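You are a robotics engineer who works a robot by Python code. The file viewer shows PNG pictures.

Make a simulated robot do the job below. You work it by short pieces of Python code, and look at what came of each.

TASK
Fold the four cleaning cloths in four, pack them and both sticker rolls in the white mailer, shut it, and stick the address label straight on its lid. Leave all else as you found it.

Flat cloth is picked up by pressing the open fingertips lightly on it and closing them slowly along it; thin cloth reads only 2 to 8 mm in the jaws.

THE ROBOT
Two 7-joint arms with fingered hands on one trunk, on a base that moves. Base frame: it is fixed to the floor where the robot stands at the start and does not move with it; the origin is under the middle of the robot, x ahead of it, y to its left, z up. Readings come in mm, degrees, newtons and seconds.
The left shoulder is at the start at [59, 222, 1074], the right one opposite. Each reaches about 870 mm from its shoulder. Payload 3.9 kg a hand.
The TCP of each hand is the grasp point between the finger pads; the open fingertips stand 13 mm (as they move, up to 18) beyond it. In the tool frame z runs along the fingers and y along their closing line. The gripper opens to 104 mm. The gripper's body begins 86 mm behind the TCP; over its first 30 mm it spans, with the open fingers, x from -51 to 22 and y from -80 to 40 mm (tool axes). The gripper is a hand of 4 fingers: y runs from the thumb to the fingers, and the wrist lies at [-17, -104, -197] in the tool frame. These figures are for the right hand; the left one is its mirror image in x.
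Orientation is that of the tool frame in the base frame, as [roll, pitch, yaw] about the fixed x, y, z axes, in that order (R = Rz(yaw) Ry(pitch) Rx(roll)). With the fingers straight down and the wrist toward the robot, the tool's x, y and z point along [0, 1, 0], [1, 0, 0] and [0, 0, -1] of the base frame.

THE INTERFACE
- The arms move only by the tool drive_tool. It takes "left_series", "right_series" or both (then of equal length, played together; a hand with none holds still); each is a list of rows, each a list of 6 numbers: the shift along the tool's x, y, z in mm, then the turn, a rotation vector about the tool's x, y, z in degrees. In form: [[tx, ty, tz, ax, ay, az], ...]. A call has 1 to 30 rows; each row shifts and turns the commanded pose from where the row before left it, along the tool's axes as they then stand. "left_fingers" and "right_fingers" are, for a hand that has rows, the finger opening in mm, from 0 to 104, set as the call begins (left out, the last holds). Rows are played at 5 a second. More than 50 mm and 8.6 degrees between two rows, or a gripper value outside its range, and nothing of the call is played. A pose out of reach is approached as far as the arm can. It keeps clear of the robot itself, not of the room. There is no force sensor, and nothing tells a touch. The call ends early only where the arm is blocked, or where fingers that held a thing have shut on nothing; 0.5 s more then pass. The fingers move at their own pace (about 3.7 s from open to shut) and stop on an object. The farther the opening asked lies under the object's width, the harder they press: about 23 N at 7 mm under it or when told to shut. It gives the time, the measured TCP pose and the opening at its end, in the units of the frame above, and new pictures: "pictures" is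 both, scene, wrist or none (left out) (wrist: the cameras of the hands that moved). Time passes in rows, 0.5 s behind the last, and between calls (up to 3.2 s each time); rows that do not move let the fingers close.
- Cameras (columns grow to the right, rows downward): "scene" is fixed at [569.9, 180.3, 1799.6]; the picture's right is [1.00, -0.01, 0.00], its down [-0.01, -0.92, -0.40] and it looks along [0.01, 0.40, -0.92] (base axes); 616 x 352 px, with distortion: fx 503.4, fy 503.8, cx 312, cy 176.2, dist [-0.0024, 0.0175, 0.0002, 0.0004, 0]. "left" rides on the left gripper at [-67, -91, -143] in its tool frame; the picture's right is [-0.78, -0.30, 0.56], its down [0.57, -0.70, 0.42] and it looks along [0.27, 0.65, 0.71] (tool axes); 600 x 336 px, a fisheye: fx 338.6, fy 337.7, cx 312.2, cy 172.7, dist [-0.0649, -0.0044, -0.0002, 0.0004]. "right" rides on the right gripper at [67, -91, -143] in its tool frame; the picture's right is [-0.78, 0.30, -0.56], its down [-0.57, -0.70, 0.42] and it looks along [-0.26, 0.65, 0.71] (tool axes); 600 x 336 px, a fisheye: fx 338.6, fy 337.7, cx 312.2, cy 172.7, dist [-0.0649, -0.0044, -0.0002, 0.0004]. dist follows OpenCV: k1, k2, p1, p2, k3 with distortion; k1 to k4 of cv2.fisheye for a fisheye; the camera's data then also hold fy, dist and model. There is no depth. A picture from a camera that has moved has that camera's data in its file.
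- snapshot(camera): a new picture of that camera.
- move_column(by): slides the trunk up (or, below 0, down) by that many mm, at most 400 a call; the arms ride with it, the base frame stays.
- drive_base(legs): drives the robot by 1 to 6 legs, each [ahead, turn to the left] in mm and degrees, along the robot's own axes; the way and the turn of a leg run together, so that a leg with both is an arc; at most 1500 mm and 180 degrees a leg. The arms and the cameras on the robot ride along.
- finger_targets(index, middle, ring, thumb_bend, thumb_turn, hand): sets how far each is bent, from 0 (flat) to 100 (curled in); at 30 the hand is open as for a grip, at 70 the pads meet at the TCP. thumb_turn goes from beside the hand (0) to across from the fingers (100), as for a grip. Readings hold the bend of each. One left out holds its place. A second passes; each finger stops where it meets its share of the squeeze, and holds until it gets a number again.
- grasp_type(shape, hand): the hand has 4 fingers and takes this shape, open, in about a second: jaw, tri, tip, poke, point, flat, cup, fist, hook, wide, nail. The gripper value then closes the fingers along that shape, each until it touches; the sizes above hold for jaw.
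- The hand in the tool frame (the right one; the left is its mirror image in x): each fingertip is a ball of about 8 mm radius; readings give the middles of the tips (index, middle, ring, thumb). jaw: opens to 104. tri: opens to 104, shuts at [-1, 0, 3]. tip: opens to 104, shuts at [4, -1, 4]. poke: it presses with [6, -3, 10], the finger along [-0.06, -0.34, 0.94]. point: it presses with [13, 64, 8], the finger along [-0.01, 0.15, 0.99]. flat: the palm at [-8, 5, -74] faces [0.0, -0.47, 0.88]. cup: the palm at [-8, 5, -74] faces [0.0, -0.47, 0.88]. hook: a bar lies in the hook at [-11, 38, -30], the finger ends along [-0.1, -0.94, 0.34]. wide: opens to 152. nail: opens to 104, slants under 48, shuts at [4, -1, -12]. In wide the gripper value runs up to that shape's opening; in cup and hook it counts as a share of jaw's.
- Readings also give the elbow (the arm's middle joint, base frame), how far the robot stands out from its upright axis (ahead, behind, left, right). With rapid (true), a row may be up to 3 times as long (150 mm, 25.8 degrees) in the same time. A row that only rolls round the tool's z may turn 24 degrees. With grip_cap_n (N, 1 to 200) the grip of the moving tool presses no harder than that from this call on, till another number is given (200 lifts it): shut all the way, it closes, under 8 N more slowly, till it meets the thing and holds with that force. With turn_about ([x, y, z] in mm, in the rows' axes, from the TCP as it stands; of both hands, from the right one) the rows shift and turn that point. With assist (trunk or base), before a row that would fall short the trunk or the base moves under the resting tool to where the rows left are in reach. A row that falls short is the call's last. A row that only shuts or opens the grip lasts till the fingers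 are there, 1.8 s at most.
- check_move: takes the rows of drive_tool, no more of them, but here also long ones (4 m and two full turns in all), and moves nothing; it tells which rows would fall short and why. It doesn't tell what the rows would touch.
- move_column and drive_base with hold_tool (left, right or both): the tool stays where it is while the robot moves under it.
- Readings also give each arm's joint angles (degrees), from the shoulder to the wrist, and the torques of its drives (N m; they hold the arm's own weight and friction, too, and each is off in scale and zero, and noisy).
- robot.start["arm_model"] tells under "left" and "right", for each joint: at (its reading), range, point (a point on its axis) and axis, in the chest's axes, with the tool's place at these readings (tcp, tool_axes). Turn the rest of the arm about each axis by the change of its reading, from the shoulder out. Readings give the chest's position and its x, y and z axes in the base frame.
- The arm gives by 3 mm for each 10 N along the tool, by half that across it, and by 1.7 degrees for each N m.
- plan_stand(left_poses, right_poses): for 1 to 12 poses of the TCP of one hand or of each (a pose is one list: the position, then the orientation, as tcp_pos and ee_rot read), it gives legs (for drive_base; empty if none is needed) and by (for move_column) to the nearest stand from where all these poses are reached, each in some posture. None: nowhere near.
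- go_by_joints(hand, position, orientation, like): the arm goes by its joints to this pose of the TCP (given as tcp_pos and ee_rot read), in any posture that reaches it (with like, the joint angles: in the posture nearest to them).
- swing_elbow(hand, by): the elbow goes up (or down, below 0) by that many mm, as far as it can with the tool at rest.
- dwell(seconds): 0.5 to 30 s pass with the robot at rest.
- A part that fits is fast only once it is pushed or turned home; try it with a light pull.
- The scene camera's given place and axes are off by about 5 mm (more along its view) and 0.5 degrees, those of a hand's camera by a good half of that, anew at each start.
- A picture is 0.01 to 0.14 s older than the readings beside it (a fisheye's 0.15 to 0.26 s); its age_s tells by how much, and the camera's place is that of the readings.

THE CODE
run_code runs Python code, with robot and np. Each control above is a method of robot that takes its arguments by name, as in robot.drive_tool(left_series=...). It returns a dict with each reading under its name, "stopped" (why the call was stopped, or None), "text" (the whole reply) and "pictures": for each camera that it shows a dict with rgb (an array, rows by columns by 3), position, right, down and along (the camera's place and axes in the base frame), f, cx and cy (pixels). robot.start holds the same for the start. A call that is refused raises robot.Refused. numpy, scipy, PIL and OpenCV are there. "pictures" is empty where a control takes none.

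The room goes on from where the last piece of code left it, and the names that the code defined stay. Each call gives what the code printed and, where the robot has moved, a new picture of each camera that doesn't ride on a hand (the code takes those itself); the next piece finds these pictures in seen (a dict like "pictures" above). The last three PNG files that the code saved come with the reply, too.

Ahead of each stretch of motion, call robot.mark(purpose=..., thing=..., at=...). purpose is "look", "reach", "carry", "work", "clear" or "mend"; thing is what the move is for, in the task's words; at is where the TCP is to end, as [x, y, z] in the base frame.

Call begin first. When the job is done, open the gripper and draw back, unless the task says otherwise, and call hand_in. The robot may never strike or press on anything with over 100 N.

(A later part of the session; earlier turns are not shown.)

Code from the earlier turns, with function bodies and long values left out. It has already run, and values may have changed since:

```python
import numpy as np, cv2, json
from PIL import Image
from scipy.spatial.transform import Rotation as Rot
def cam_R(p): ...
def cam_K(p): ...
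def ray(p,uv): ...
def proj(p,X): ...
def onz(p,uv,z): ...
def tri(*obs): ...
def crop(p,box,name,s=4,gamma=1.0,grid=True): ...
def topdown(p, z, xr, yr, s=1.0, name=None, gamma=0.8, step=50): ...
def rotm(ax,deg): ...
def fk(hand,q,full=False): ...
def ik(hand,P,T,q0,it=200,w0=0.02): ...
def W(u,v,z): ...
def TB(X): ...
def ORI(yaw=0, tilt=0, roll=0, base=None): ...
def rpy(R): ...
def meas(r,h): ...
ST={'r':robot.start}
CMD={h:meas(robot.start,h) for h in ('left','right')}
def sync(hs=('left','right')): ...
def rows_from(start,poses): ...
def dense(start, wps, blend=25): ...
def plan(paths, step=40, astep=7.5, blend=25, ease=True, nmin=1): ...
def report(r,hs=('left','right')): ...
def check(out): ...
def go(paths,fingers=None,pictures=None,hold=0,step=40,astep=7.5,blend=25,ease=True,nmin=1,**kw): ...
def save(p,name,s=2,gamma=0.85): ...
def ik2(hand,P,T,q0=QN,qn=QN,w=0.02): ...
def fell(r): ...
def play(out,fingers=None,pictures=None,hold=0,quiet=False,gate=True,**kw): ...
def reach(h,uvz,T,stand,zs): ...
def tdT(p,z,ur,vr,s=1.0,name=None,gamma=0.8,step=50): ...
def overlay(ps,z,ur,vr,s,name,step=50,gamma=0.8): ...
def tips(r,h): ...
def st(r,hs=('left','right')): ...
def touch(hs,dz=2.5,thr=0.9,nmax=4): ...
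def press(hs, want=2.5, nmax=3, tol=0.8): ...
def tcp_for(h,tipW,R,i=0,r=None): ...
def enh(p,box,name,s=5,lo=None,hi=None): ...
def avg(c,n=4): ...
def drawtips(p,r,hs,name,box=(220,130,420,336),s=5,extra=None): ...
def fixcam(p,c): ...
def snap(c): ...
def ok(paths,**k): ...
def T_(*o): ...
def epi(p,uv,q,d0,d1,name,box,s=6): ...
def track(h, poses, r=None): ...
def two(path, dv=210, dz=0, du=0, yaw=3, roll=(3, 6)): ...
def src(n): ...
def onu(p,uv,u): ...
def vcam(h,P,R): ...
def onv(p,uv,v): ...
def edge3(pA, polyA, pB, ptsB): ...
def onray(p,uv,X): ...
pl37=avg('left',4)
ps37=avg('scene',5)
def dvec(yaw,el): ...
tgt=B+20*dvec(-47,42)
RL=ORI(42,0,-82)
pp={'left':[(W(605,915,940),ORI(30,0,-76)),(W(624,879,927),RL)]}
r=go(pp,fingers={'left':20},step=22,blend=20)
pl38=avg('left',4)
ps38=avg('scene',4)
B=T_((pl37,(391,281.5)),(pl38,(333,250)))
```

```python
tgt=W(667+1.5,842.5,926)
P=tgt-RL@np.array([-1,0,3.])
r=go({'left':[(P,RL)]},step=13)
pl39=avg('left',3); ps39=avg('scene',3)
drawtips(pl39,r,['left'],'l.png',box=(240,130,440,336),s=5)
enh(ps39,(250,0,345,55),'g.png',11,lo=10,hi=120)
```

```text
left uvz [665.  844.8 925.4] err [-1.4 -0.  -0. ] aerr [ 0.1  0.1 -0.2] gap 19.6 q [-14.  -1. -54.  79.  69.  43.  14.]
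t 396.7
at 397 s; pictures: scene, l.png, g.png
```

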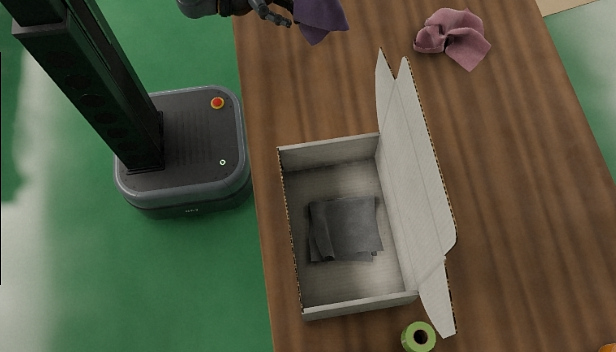

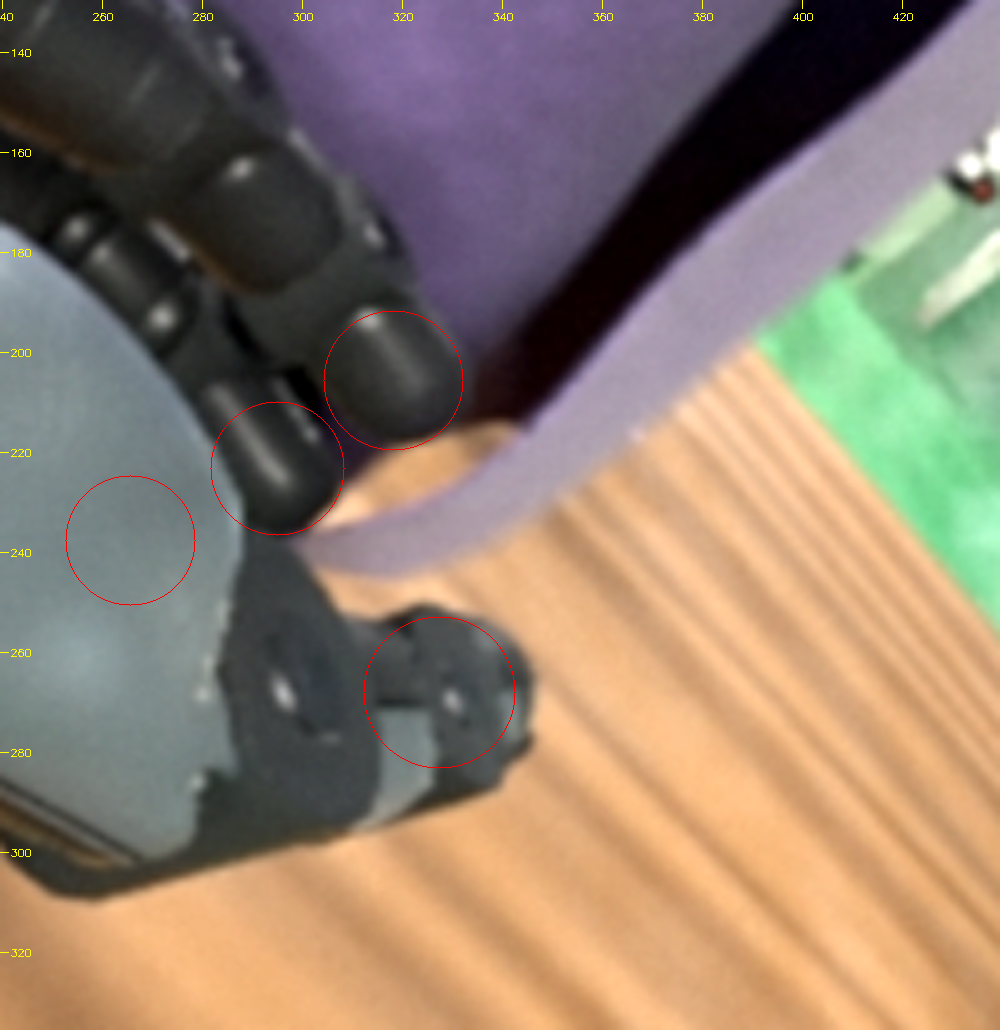

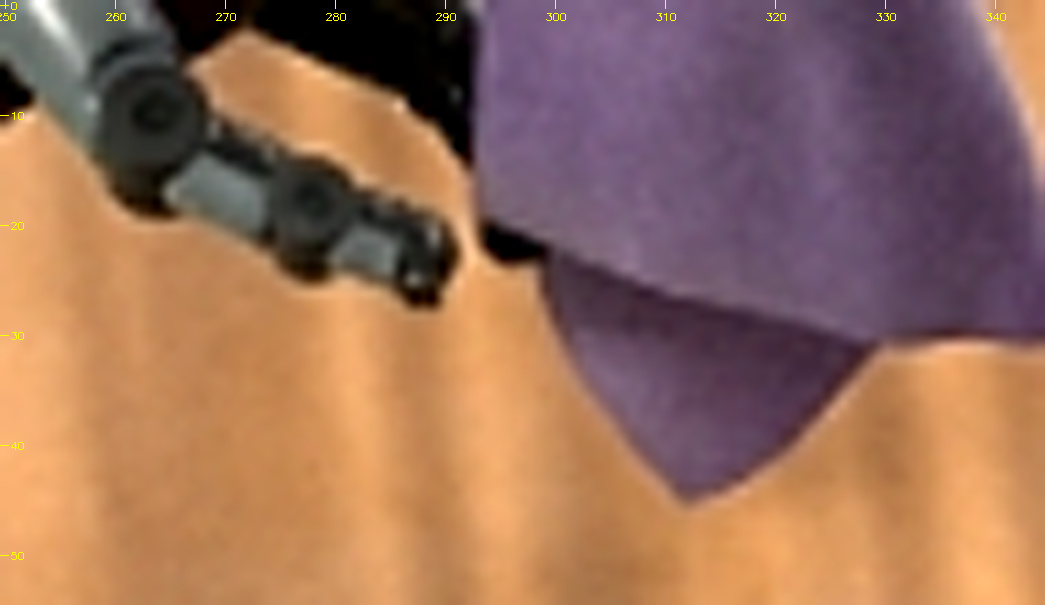

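```python
P=CMD['left'][0]+dvec(-46,10)*3
r=play({'left':[(P,RL)]},fingers={'left':0},hold=4)
pl40=avg('left',3)
crop(pl40,(240,130,440,336),'l.png',4)
for o in [(-90,-40,0),(-75,-35,0),(-60,-30,0),(-70,-20,20),(-60,-10,30),(-45,0,40)]:
    R_=ORI(*o)
    # angle to the untwisted pose: hanging, and lying at the end of the reverse fold
    ex1=np.stack([W(0,0,-1),W(-1,0,0),W(0,1,0)],1); ex2=np.stack([W(1,0,0),W(0,0,-1),W(0,1,0)],1)
    an=[round(np.degrees(Rot.from_matrix(e.T@R_).magnitude())) for e in (ex1,ex2)]
    pp={'right':[(W(680,770,1110),R_),(W(610,770,1060),R_),(W(780,770,908),R_),(W(612,780,848),R_)]}
    print(o,an,ok(pp)[:120])
```

```text
left uvz [667.1 842.5 926.3] err [-1.4 -0.2  0.4] aerr [ 0.1  0.1 -0.2] gap 0.0 q [-14.  -2. -54.  79.  69.  43.  13.]
t 400.1
(-90, -40, 0) [100, 50] ok
(-75, -35, 0) [109, 57] ok
(-60, -30, 0) [120, 66] ok
(-70, -20, 20) [128, 70] ok
(-60, -10, 30) [143, 80] ok
(-45, 0, 40) [161, 90] ok
at 401 s; pictures: scene, l.png
```

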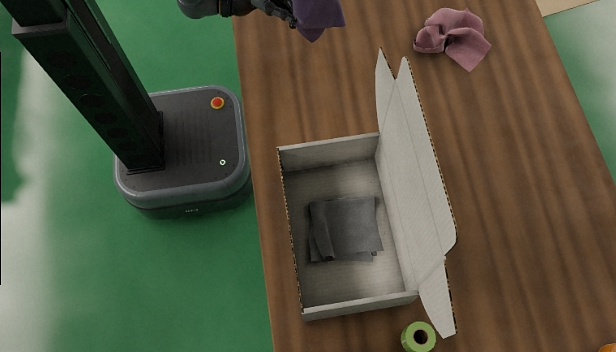

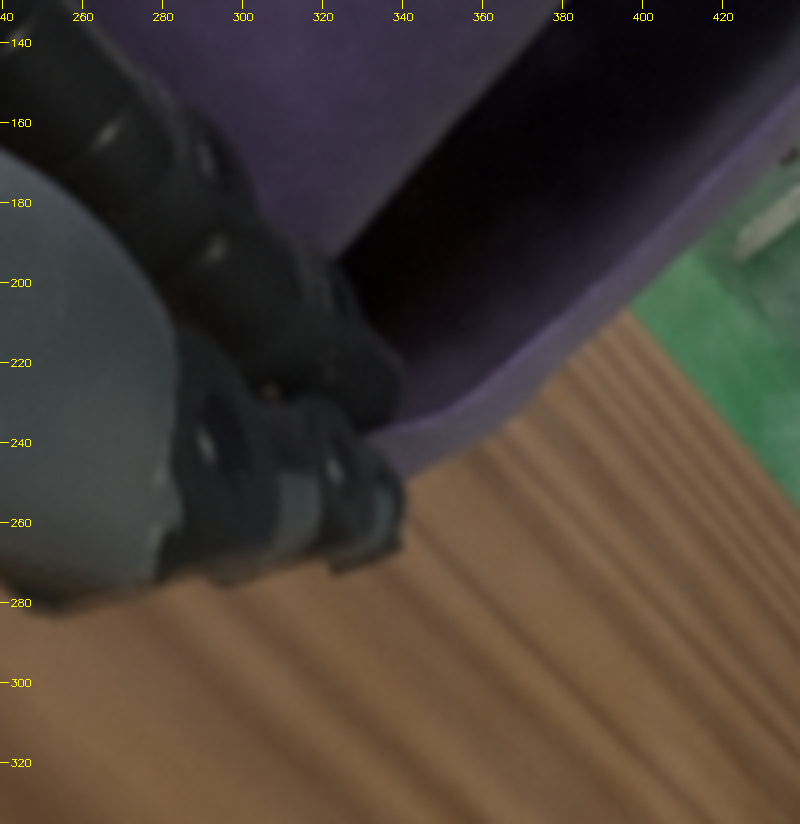

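```python
robot.mark(purpose='work',thing='lilac cleaning cloth',at=W(600,778,1092).tolist())
Rr=ORI(-88,-40,0)
pth={'right':[(W(675,805,1125),ORI(-72,-22,-4)),(W(602,778,1092),Rr)],'left':[(W(635,930,990),ORI(24,0,-52)),(W(598,996,1089),ORI(0,-4,-4))]}
print(ok(pth,step=26,astep=7.5,blend=40))
r=go(pth,step=26,astep=7.5,blend=40)
st(r); print(TB(np.array(r['right_elbow'])))
pl41=avg('left',3); pr41=avg('right',3); ps41=avg('scene',3)
crop(pl41,(0,0,600,336),'l.png',2,gamma=0.8)
crop(pr41,(0,0,600,336),'r.png',2,gamma=0.8)
```

```text
left hand would fall short: row 7, 8, 9, 10, 11, 12, 13 (row 7: joint 5 at its end (1 is at the shoulder); short by 7.0 mm and 3.0
left hand would fall short: row 7, 8, 9, 10, 11, 12, 13 (row 7: joint 5 at its end (1 is at the shoulder); short by 7.0 mm and 3.0 degrees; another posture of the arm reaches the last pose; with assist the robot looks for a place from which the rows are in reach)
right hand would fall short: row 9, 12 (row 9: joint 4 at its end (1 is at the shoulder); short by 9.0 mm and 3.0 degrees; another posture of the arm reaches the last pose; with assist the robot looks for a place from which the rows are in reach)
left fingertips at the last pose, as now bent (base frame): [[452.0, 1068.0, 1084.0], [445.0, 1085.0, 1082.0], [439.0, 1102.0, 1086.0], [438.0, 1073.0, 1086.0]]
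right fingertips at the last pose, as now bent (base frame): [[487.0, 860.0, 1087.0], [470.0, 855.0, 1083.0], [452.0, 853.0, 1092.0], [476.0, 861.0, 1090.0]]
Traceback (most recent call last):
  File "code157", line 5, in <module>
    r=go(pth,step=26,astep=7.5,blend=40)
  File "code5", line 81, in go
    return play(plan(paths,step,astep,blend,ease,nmin),fingers,pictures,hold,**kw)
  File "code8", line 18, in play
    print(tx); raise RuntimeError('not played: falls short')
               ^^^^^^^^^^^^^^^^^^^^^^^^^^^^^^^^^^^^^^^^^^^^^
RuntimeError: not played: falls short
at 401 s; pictures: scene
```

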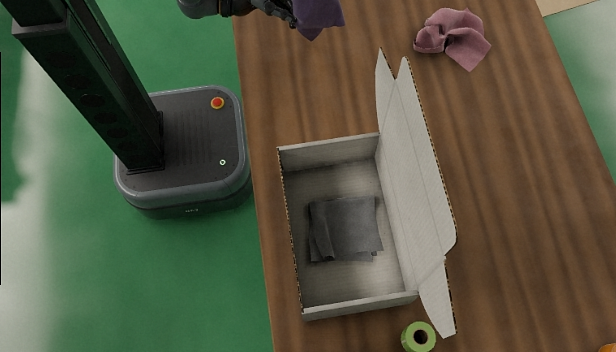

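```python
for y1,r1,y2,r2 in [(0,-80,-10,-50),(10,-75,-5,-45),(-10,-78,-10,-45),(20,-60,0,-35)]:
    pth={'right':[(W(690,825,1135),ORI(-65,-12,-7)),(W(670,795,1105),ORI(-78,-28,-3)),(W(642,778,1080),Rr)],
         'left':[(W(660,890,950),ORI(y1,0,r1)),(W(650,965,1015),ORI(y2,0,r2)),(W(638,996,1077),ORI(0,-4,-4))]}
    print(y1,r1,y2,r2,ok(pth,step=30,astep=8,blend=30)); print(track('left',plan(pth,step=30,astep=8,blend=30)['left'])[::4].round())
```

```text
0 -80 -10 -50 ok
[[-13.   1. -54.  82.  70.  39.  14.   0.   0.]
 [ -1.  27. -59.  97.  70.  16.  30.   0.   0.]
 [-15.  27. -38. 118.  44. -27.  35.   0.   0.]
 [-15.  22. -40. 132.   6. -63.  48.   0.   0.]
 [ -2.  17. -52. 132. -16. -95.  52.   0.   0.]]
10 -75 -5 -45 ok
[[-14.   1. -54.  83.  70.  38.  12.   0.   0.]
 [-24.   6. -32. 105.  67. -17.   4.   0.   0.]
 [-27.   2. -29. 125.  23. -52.  21.   0.   0.]
 [-22.  -3. -42. 131. -19. -78.  30.   0.   0.]]
-10 -78 -10 -45 ok
[[-13.   1. -54.  82.  70.  39.  14.   0.   0.]
 [  0.  26. -60.  96.  70.  15.  30.   0.   0.]
 [ -5.  35. -47. 112.  50. -17.  40.   0.   0.]
 [-12.  28. -42. 131.   8. -58.  53.   0.   0.]
 [  1.  21. -54. 133. -13. -95.  57.   0.   0.]]
20 -60 0 -35 left hand would fall short: row 7, 8, 9, 10, 11, 12, 13 (row 7: joint 5 at its end (1 is at the shoulder); short by 9.0 mm and 3.0
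[[ -16.    0.  -52.   84.   71.   37.    8.    0.    0.]
 [  -3.   32.  -49.  112.  155.   30.  -63.    0.    0.]
 [  64.   58.  -95.  131.  164.   53.  -51.   79.   26.]
 [  28.   47.  -42.  144.  164.   99. -108.  187.   44.]]
at 405 s; pictures: scene
```

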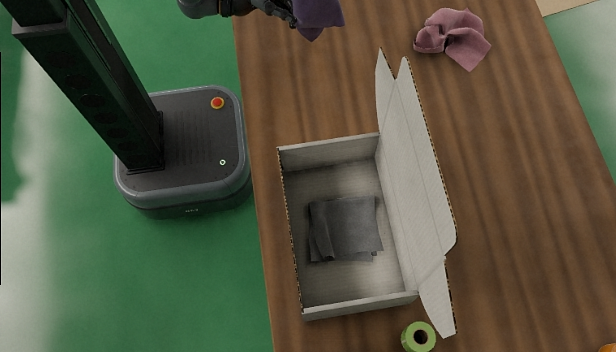

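```python
pth={'right':[(W(690,825,1135),ORI(-65,-12,-7)),(W(670,795,1105),ORI(-78,-28,-3)),(W(642,778,1080),Rr)],
     'left':[(W(660,890,950),ORI(0,0,-80)),(W(650,965,1015),ORI(-10,0,-50)),(W(638,996,1077),ORI(0,-4,-4))]}
r=go(pth,step=30,astep=8,blend=30)
st(r); print(TB(np.array(r['right_elbow'])),TB(np.array(r['left_elbow'])))
pl41=avg('left',3); pr41=avg('right',3); ps41=avg('scene',3)
crop(pl41,(0,0,600,336),'l.png',2,gamma=0.8)
crop(pr41,(0,0,600,336),'r.png',2,gamma=0.8)
```

```text
right uvz [ 641.8  777.5 1079.9] err [-0.2 -0.5 -0.1] aerr [ 0.  -0.2 -0.1] gap 0.0 q [ 64.  91. -91. 144.  71. -62. 158.]
left uvz [ 637.1  996.3 1077.5] err [-0.9  0.3  0.5] aerr [ 0.1 -0.2 -0.1] gap 0.0 q [ -3.  16. -52. 132. -17. -95.  51.]
t 412.2
left err [-0.9  0.3  0.5] tipz [1074.6 1069.4 1075.5 1074.9] gap 0.0 tq [5.31, -3.63, 1.64, 8.25, -1.13, 0.51, -0.03] bend [70.0, 67.0, 72.0, 70.0, 100.0]
right err [-0.2 -0.5 -0.1] tipz [1075.  1070.1 1079.8 1078. ] gap 0.0 tq [8.03, 5.67, 6.72, 1.91, -0.74, -0.06, -0.06] bend [70.0, 68.0, 72.0, 70.0, 100.0]
[ 438.2  476.5 1452.9] [ 330.2 1247.9 1124. ]
at 413 s; pictures: scene, l.png, r.png
```

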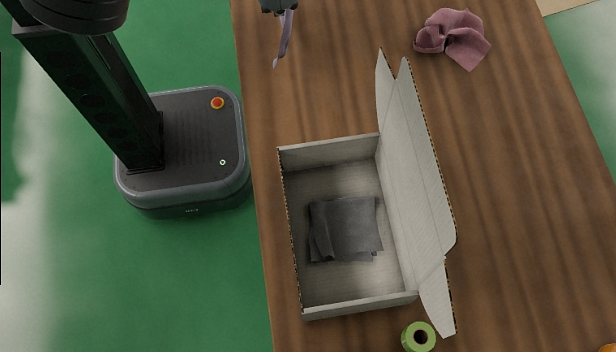

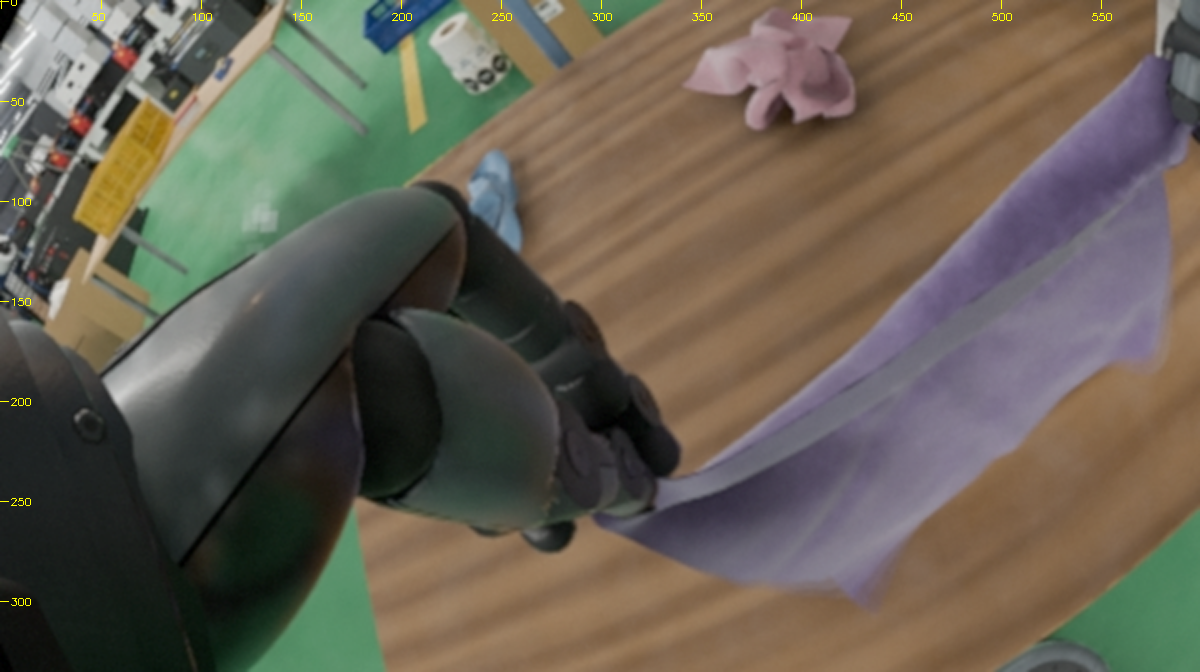

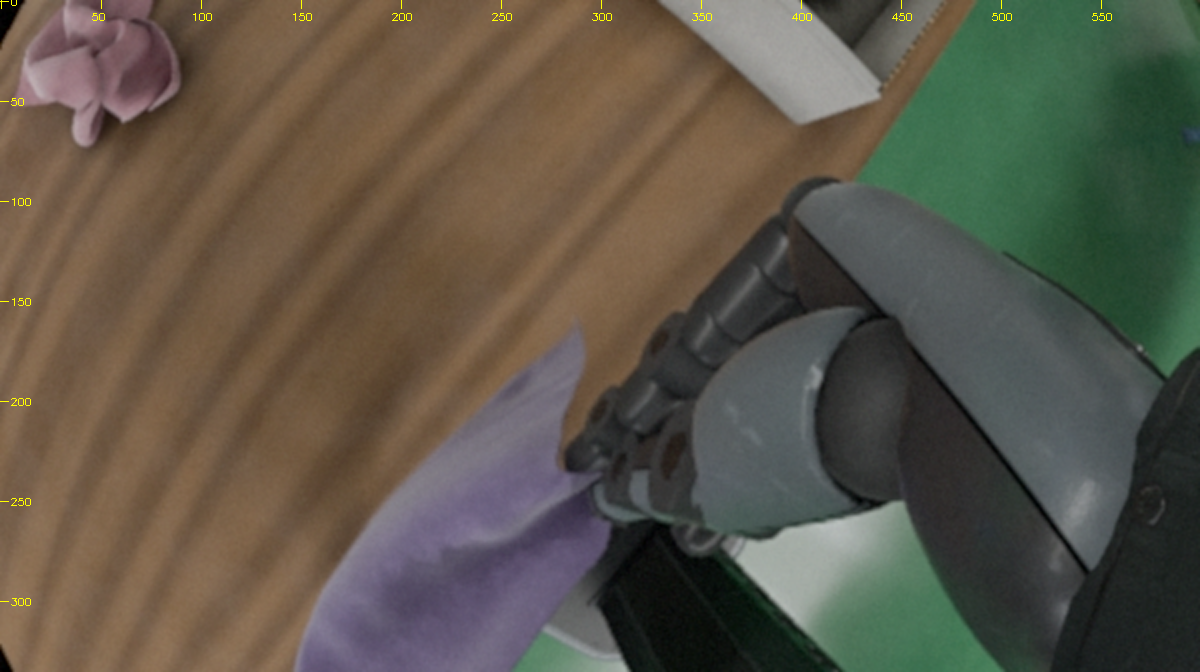

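```python
def two2(path,Rr,dv=227,dz=-3,du=-4):
    return {'left':[(W(u+du,v+dv/2,z+dz),ORI(0,t,-4)) for u,v,z,t in path],'right':[(W(u,v-dv/2,z),Rr) for u,v,z,t in path]}
robot.mark(purpose='work',thing='lilac cleaning cloth',at=W(812,775,908).tolist())
pth=two2([(640,888,1055,-4),(675,888,1015,-6),(780,888,925,-4),(812,888,908,0)],Rr)
print(ok(pth,step=22,blend=30))
r=go(pth,step=22,blend=30)
st(r); print(TB(np.array(r['right_elbow'])))
pl42=avg('left',3); pr42=avg('right',3); ps42=avg('scene',3)
overlay([pl42,pr42,ps42],823,(580,840),(720,1060),1.5,'o.png',step=20)
crop(pl42,(0,0,600,336),'l.png',2)
crop(pr42,(0,0,600,336),'r.png',2)
```

```text
ok
left uvz [ 807.  1000.9  905. ] err [-1.  -0.6  0. ] aerr [ 0.   0.1 -0.3] gap 0.0 q [ 13.  12. -44.  84. -10. -57.  55.]
right uvz [812.2 775.  908.5] err [0.2 0.5 0.5] aerr [ 0.1 -0.2 -0.1] gap 0.0 q [ 59.  52. -93.  86.  78. -52. 138.]
t 416.0
left err [-1.  -0.6  0. ] tipz [902.4 897.4 902.9 902.4] gap 0.0 tq [9.63, -1.42, 3.09, 8.53, -1.42, 0.43, 0.05] bend [70.0, 67.0, 72.0, 70.0, 100.0]
right err [0.2 0.5 0.5] tipz [903.6 898.7 908.4 906.6] gap 0.0 tq [13.91, 7.64, 6.97, 0.65, -0.87, -0.14, 0.0] bend [70.0, 68.0, 72.0, 70.0, 100.0]
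[ 556.9  573.  1332.9]
at 416 s; pictures: scene, o.png, l.png, r.png
```

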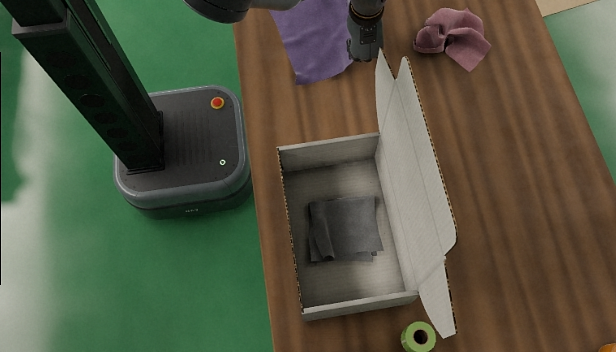

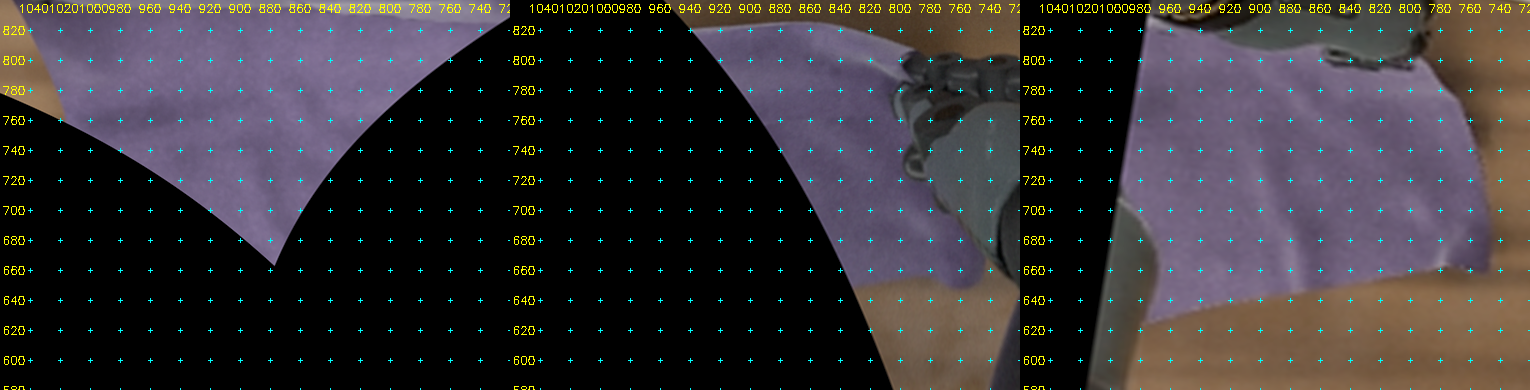

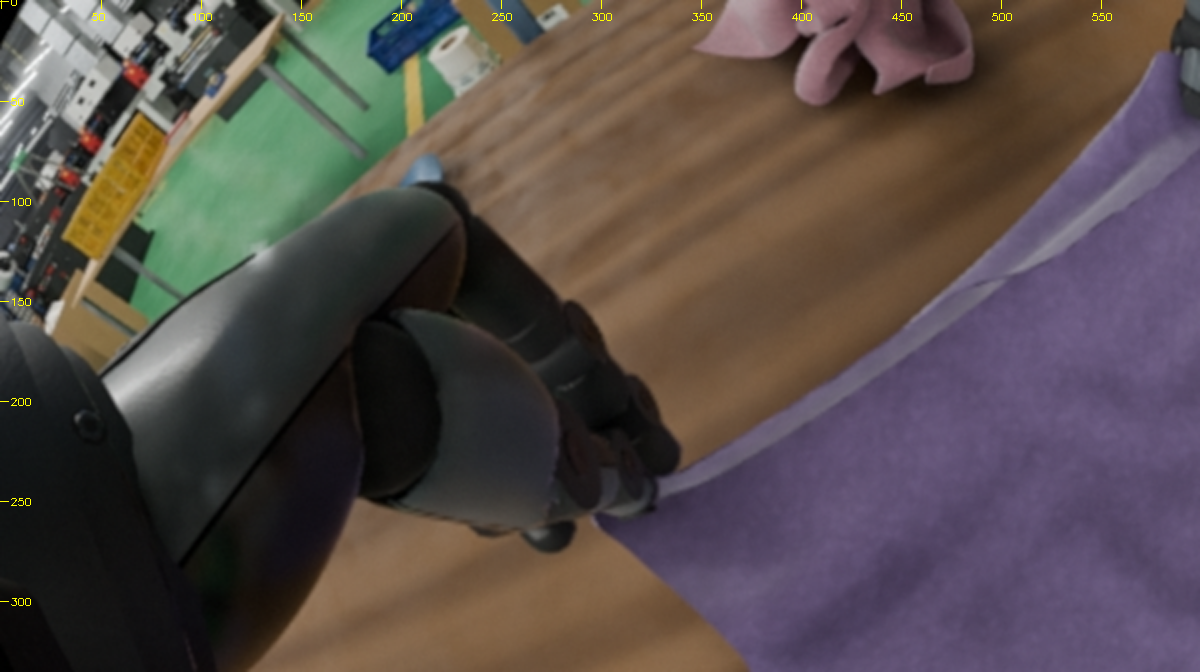

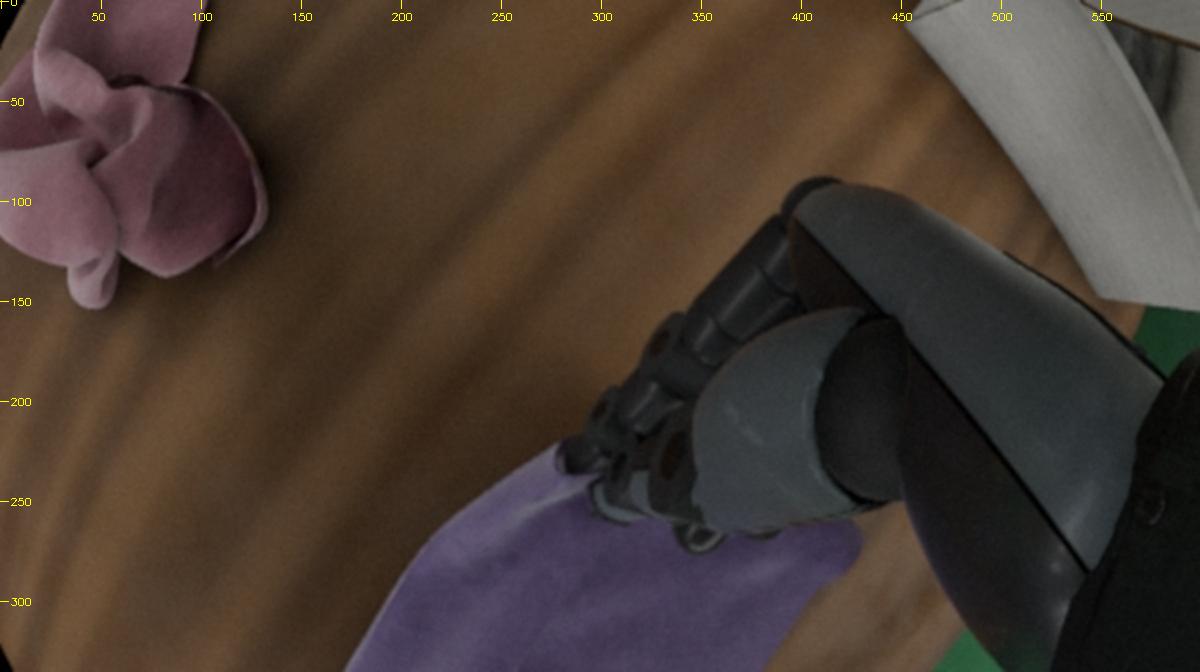

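```python
ps43=avg('scene',8); pr43=avg('right',5)
enh(ps43,(265,0,365,95),'g.png',10,lo=30,hi=150)
enh(pr43,(360,230,470,336),'r.png',8,lo=20,hi=140)
print(TB(onz(ps43,[(297,84),(294,70),(283,43),(270,14),(315,81),(345,72)],823)))
```

```text
[[662.4 748.9 823. ]
 [661.2 788.3 823. ]
 [646.7 869.4 823. ]
 [627.2 961.8 823. ]
 [704.6 750.3 823. ]
 [777.6 763.6 823. ]]
at 416 s; pictures: g.png, r.png
```

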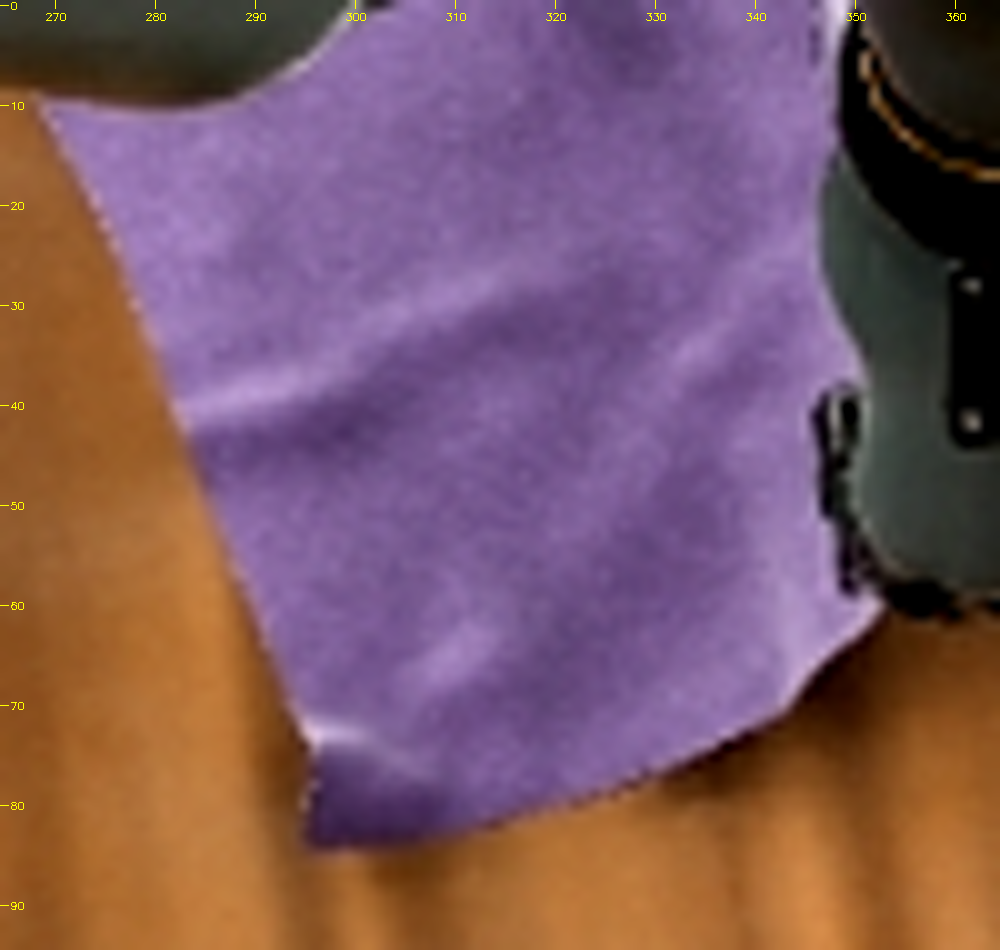

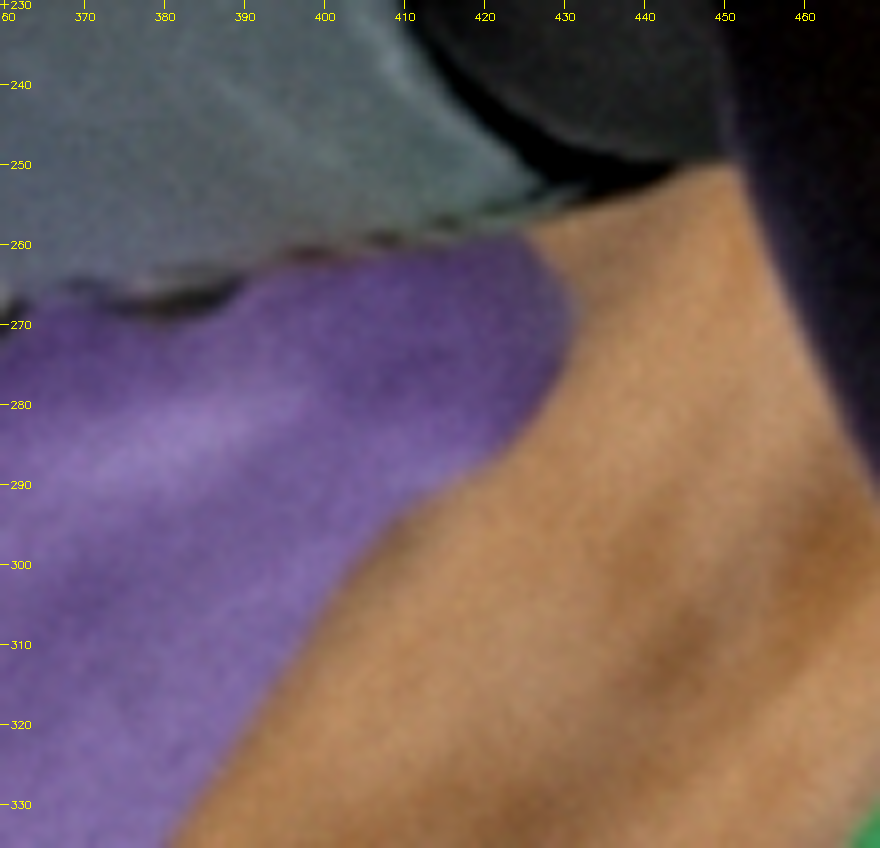

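```python
robot.mark(purpose='work',thing='lilac cleaning cloth',at=W(678,759,851).tolist())
Rr2=ORI(-78,-40,0); Rl2=ORI(10,33,-4)
pth={'right':[(W(806,774,897),ORI(-87,-40,0)),(W(679,759,851),Rr2)],'left':[(W(790,1000,897),ORI(1,4,-4)),(W(635,983,845),Rl2)]}
print(ok(pth,step=18,blend=10))
r=go(pth,step=18,blend=10)
st(r)
pl44=avg('left',3); pr44=avg('right',3); ps44=avg('scene',4)
overlay([pl44,pr44,ps44],824,(580,840),(700,1040),1.5,'o.png',step=20)
crop(pl44,(0,0,600,336),'l.png',2)
crop(pr44,(0,0,600,336),'r.png',2)
```

```text
ok
right uvz [679.3 759.4 850.8] err [ 0.3  0.4 -0.2] aerr [ 0.3 -0.3 -0.3] gap 0.0 q [  49.   61. -101.  102.   57.  -43.  145.]
left uvz [634.2 982.  845.5] err [-0.8 -1.   0.5] aerr [-0.2  0.  -0.5] gap 0.0 q [-11.  14. -60.  71. -89. -59. 124.]
t 418.8
left err [-0.8 -1.   0.5] tipz [844.6 842.9 843.2 843.2] gap 0.0 tq [2.09, -2.77, 0.87, 6.8, -0.62, -0.99, 0.04] bend [70.0, 67.0, 72.0, 70.0, 100.0]
right err [ 0.3  0.4 -0.2] tipz [845.9 840.9 850.7 848.9] gap 0.0 tq [9.76, 8.69, 5.53, 0.96, -0.69, -0.43, -0.11] bend [70.0, 68.0, 72.0, 70.0, 100.0]
at 419 s; pictures: scene, o.png, l.png, r.png
```

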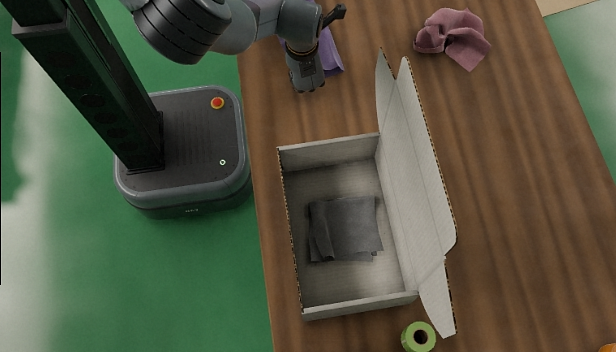

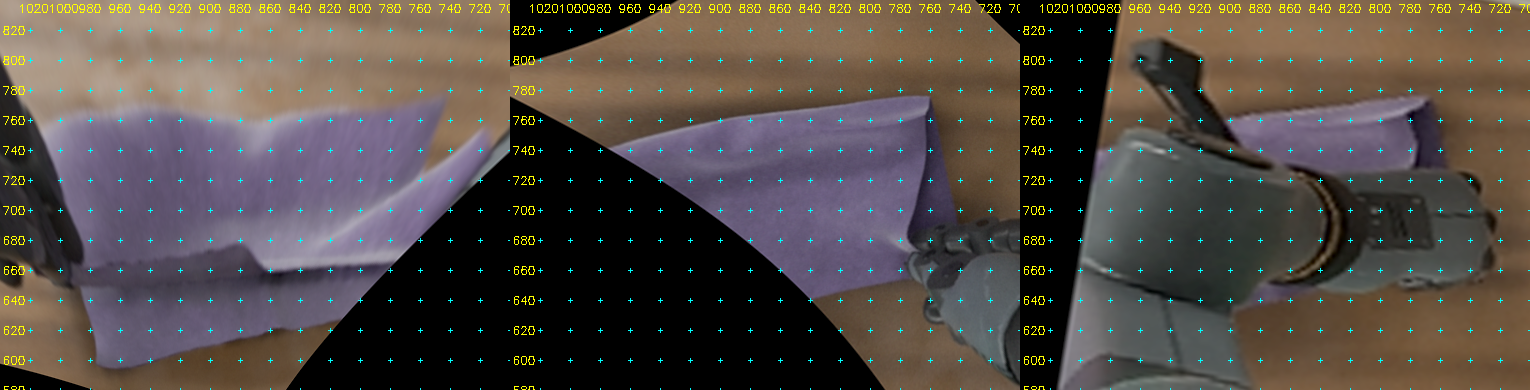

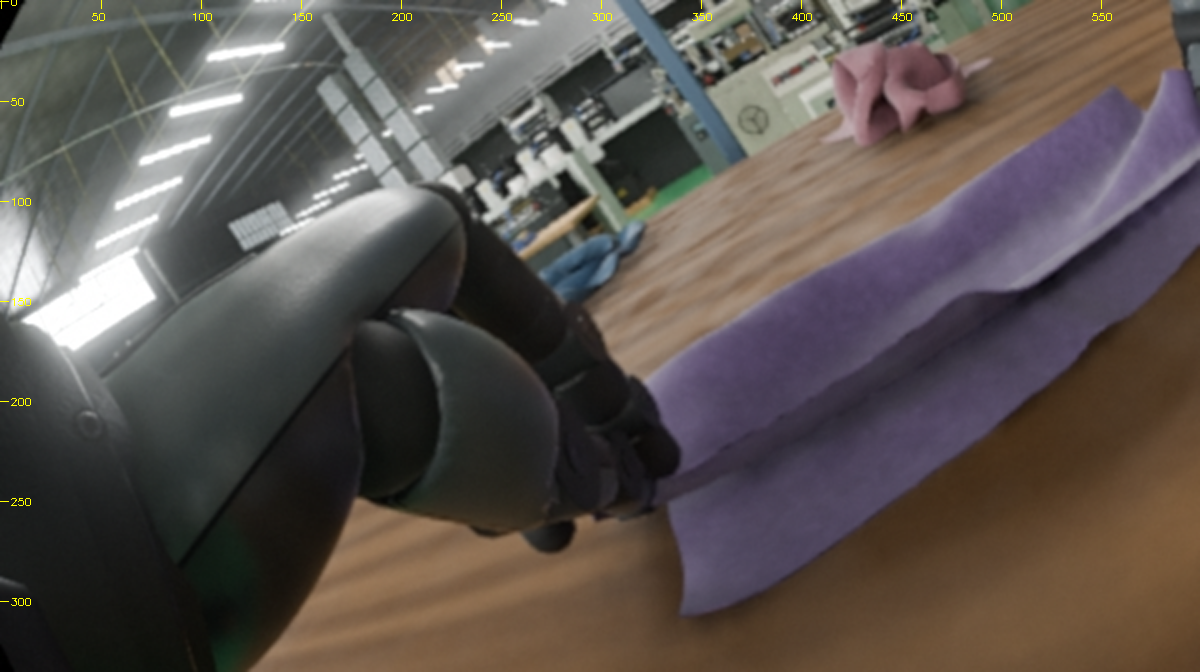

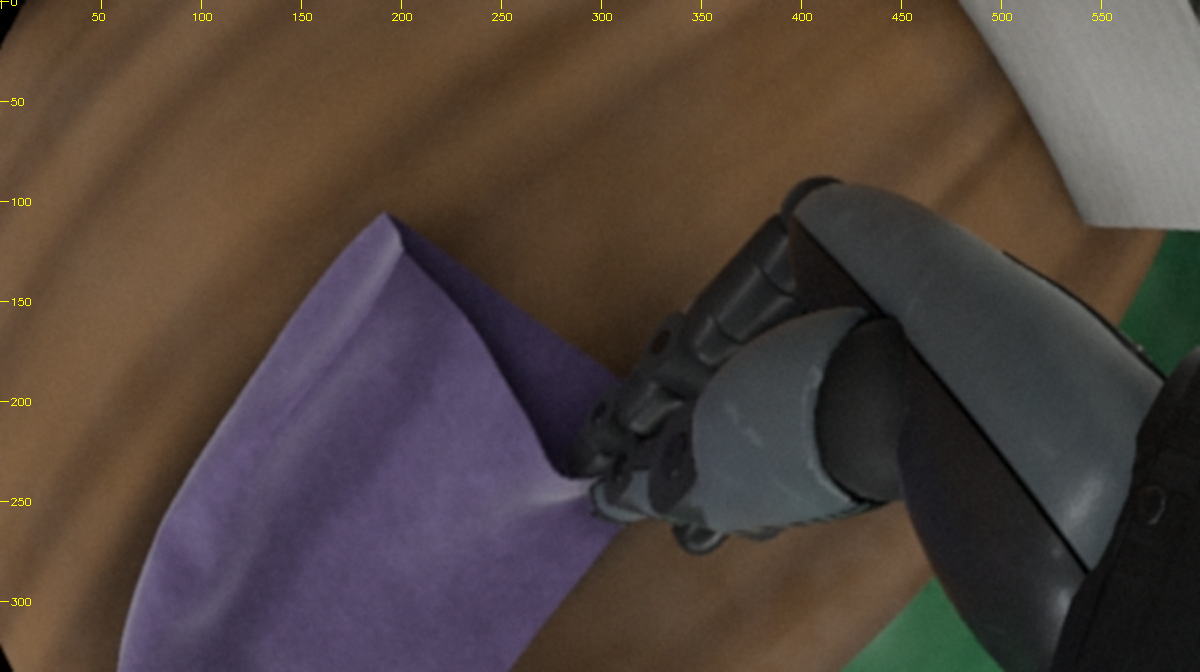

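```python
print(TB(onz(pl44,[(340,306),(380,294),(470,232),(550,166),(335,250)],820.5)))
print(TB(onz(pr44,[(192,106),(310,188),(252,336),(305,270)],823.5)))
pth={'right':[(W(665,742,850),Rr2)],'left':[(W(619,965,844),Rl2)]}
r=go(pth,step=8)
pl45=avg('left',3); pr45=avg('right',3); ps45=avg('scene',4)
print(TB(pl45['position']))
a=tdT(pl45,820.5,(560,820),(700,1040),1.5,None,0.8,20); b=tdT(pr45,824,(560,820),(700,1040),1.5,None,0.8,20); c=tdT(ps45,823,(560,820),(700,1040),1.5,None,0.8,20)
Image.fromarray(np.hstack([a,b,c])).save('o.png')
crop(pl45,(250,0,600,336),'l.png',3)
crop(pr45,(0,50,450,336),'r.png',2.5)
```

```text
[[602.3 978.7 820.5]
 [600.  956.2 820.5]
 [613.4 907.3 820.5]
 [625.9 854.  820.5]
 [654.9 988.5 820.5]]
[[775.7 760.5 823.5]
 [691.9 741.3 823.5]
 [640.9 841.5 823.5]
 [653.4 779.6 823.5]]
right uvz [664.8 742.1 850.2] err [-0.2  0.1  0.2] aerr [ 0.2 -0.3 -0.2] gap 0.0 q [  47.   64. -101.  104.   55.  -42.  144.]
left uvz [618.2 964.2 844.1] err [-0.8 -0.8  0.1] aerr [-0.1 -0.1 -0.1] gap 0.0 q [-12.  11. -61.  70. -90. -61. 124.]
t 420.0
[473.6 882.2 919. ]
at 420 s; pictures: scene, o.png, l.png, r.png
```

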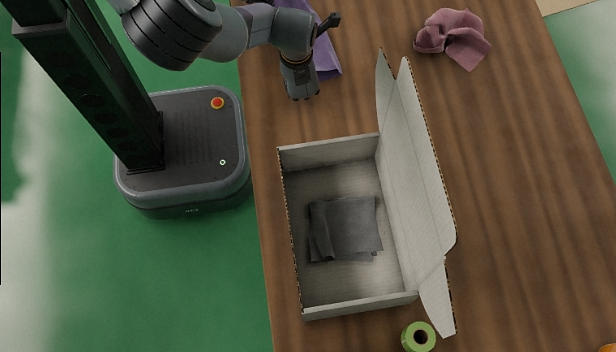

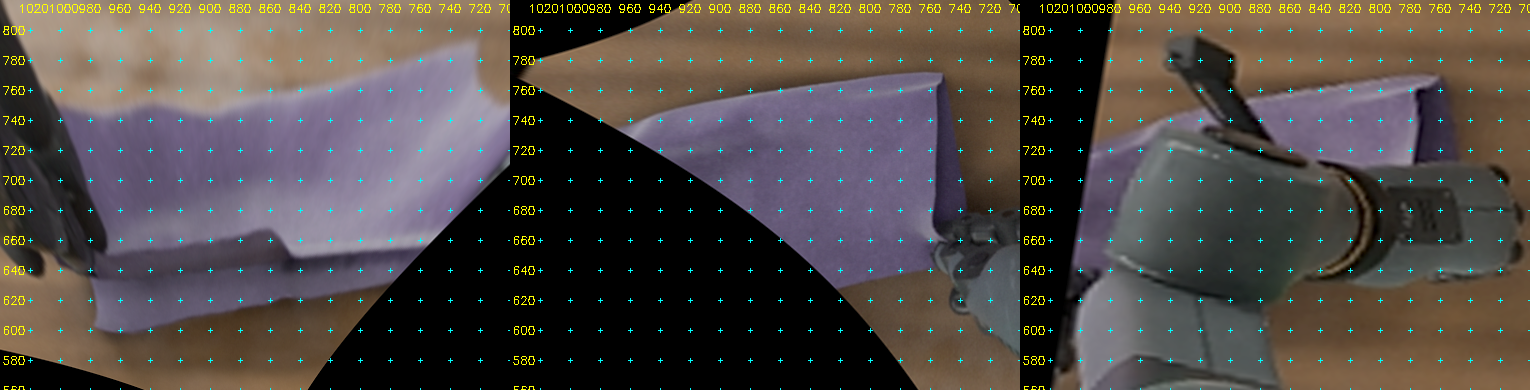

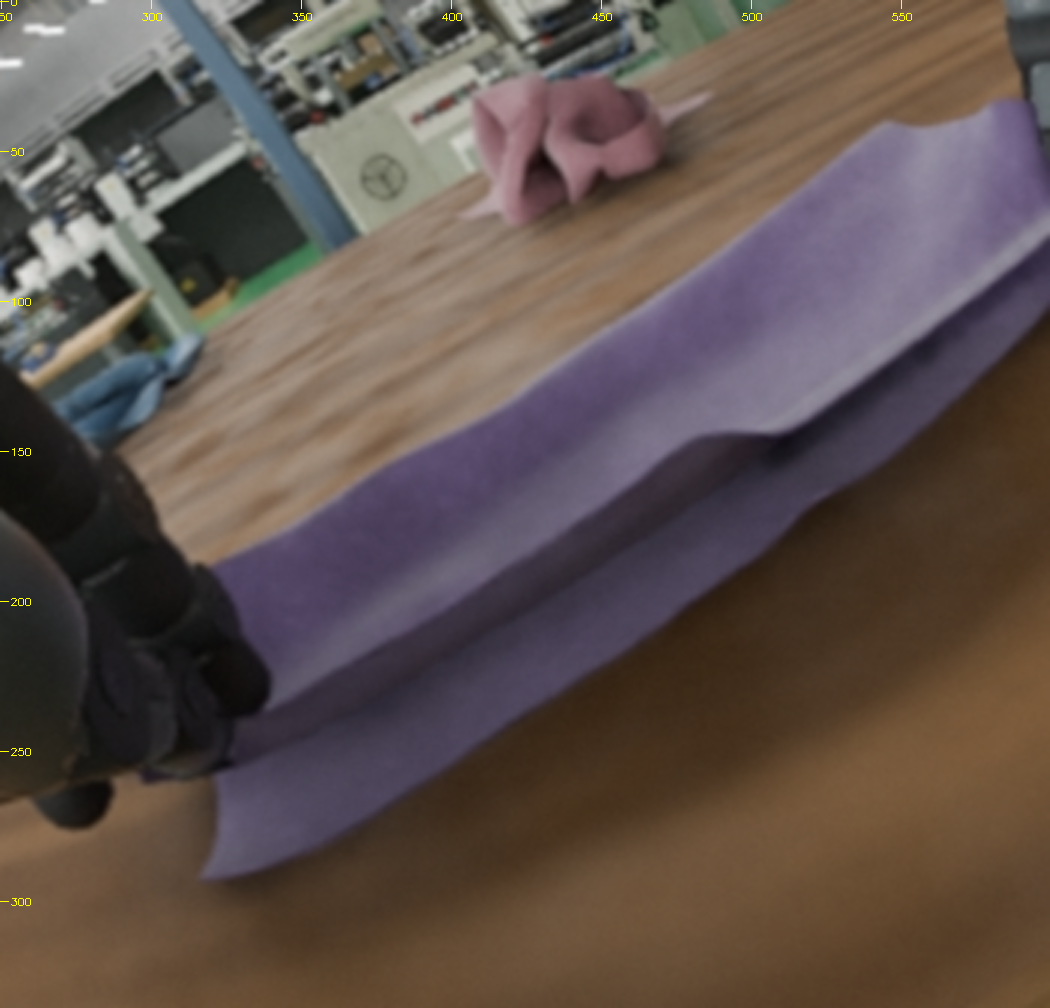

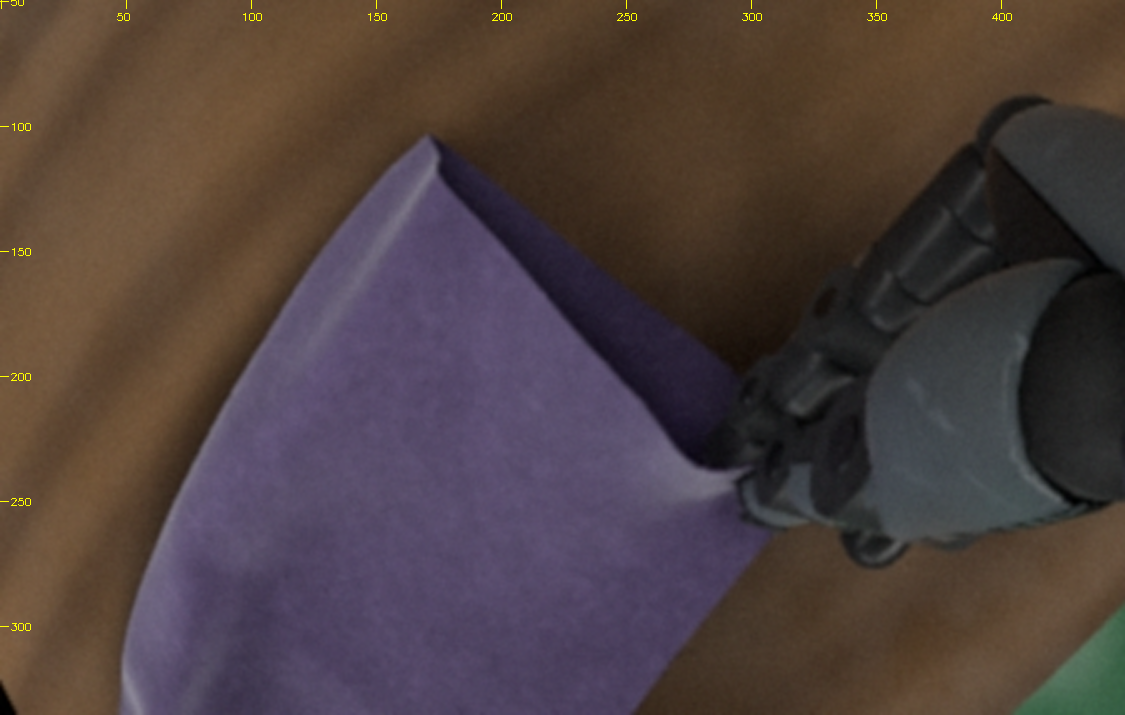

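```python
robot.mark(purpose='clear',thing='lilac cleaning cloth',at=W(660,715,900).tolist())
r=play({'left':[],'right':[]},fingers={'left':18,'right':18},hold=4,quiet=True)
pth={'right':[(W(661,718,860),Rr2),(W(660,715,915),ORI(-70,-34,0))],'left':[(W(596,968,856),Rl2),(W(598,1000,915),ORI(4,22,-4))]}
print(ok(pth,step=[12,24],blend=15))
r=go(pth,step=[12,24],blend=15)
pl46=avg('left',3); pr46=avg('right',3); ps46=avg('scene',4)
a=tdT(pl46,821,(560,820),(700,1040),1.5,None,0.8,20); b=tdT(pr46,824,(560,820),(700,1040),1.5,None,0.8,20); c=tdT(ps46,823,(560,820),(700,1040),1.5,None,0.8,20)
Image.fromarray(np.hstack([a,b,c])).save('o.png')
crop(pl46,(250,0,600,336),'l.png',3)
crop(pr46,(0,50,450,336),'r.png',2.5)
```

```text
ok
right uvz [660.4 714.1 915.6] err [ 0.4 -0.9  0.6] aerr [-0.1 -0.  -0.3] gap 18.8 q [  54.   74. -102.  117.   54.  -50.  140.]
left uvz [ 597.7 1000.   915.3] err [-0.3  0.   0.3] aerr [ 0.   0.  -0.1] gap 17.1 q [-22.  23. -57. 101. -72. -51.  97.]
t 423.6
at 424 s; pictures: scene, o.png, l.png, r.png
```

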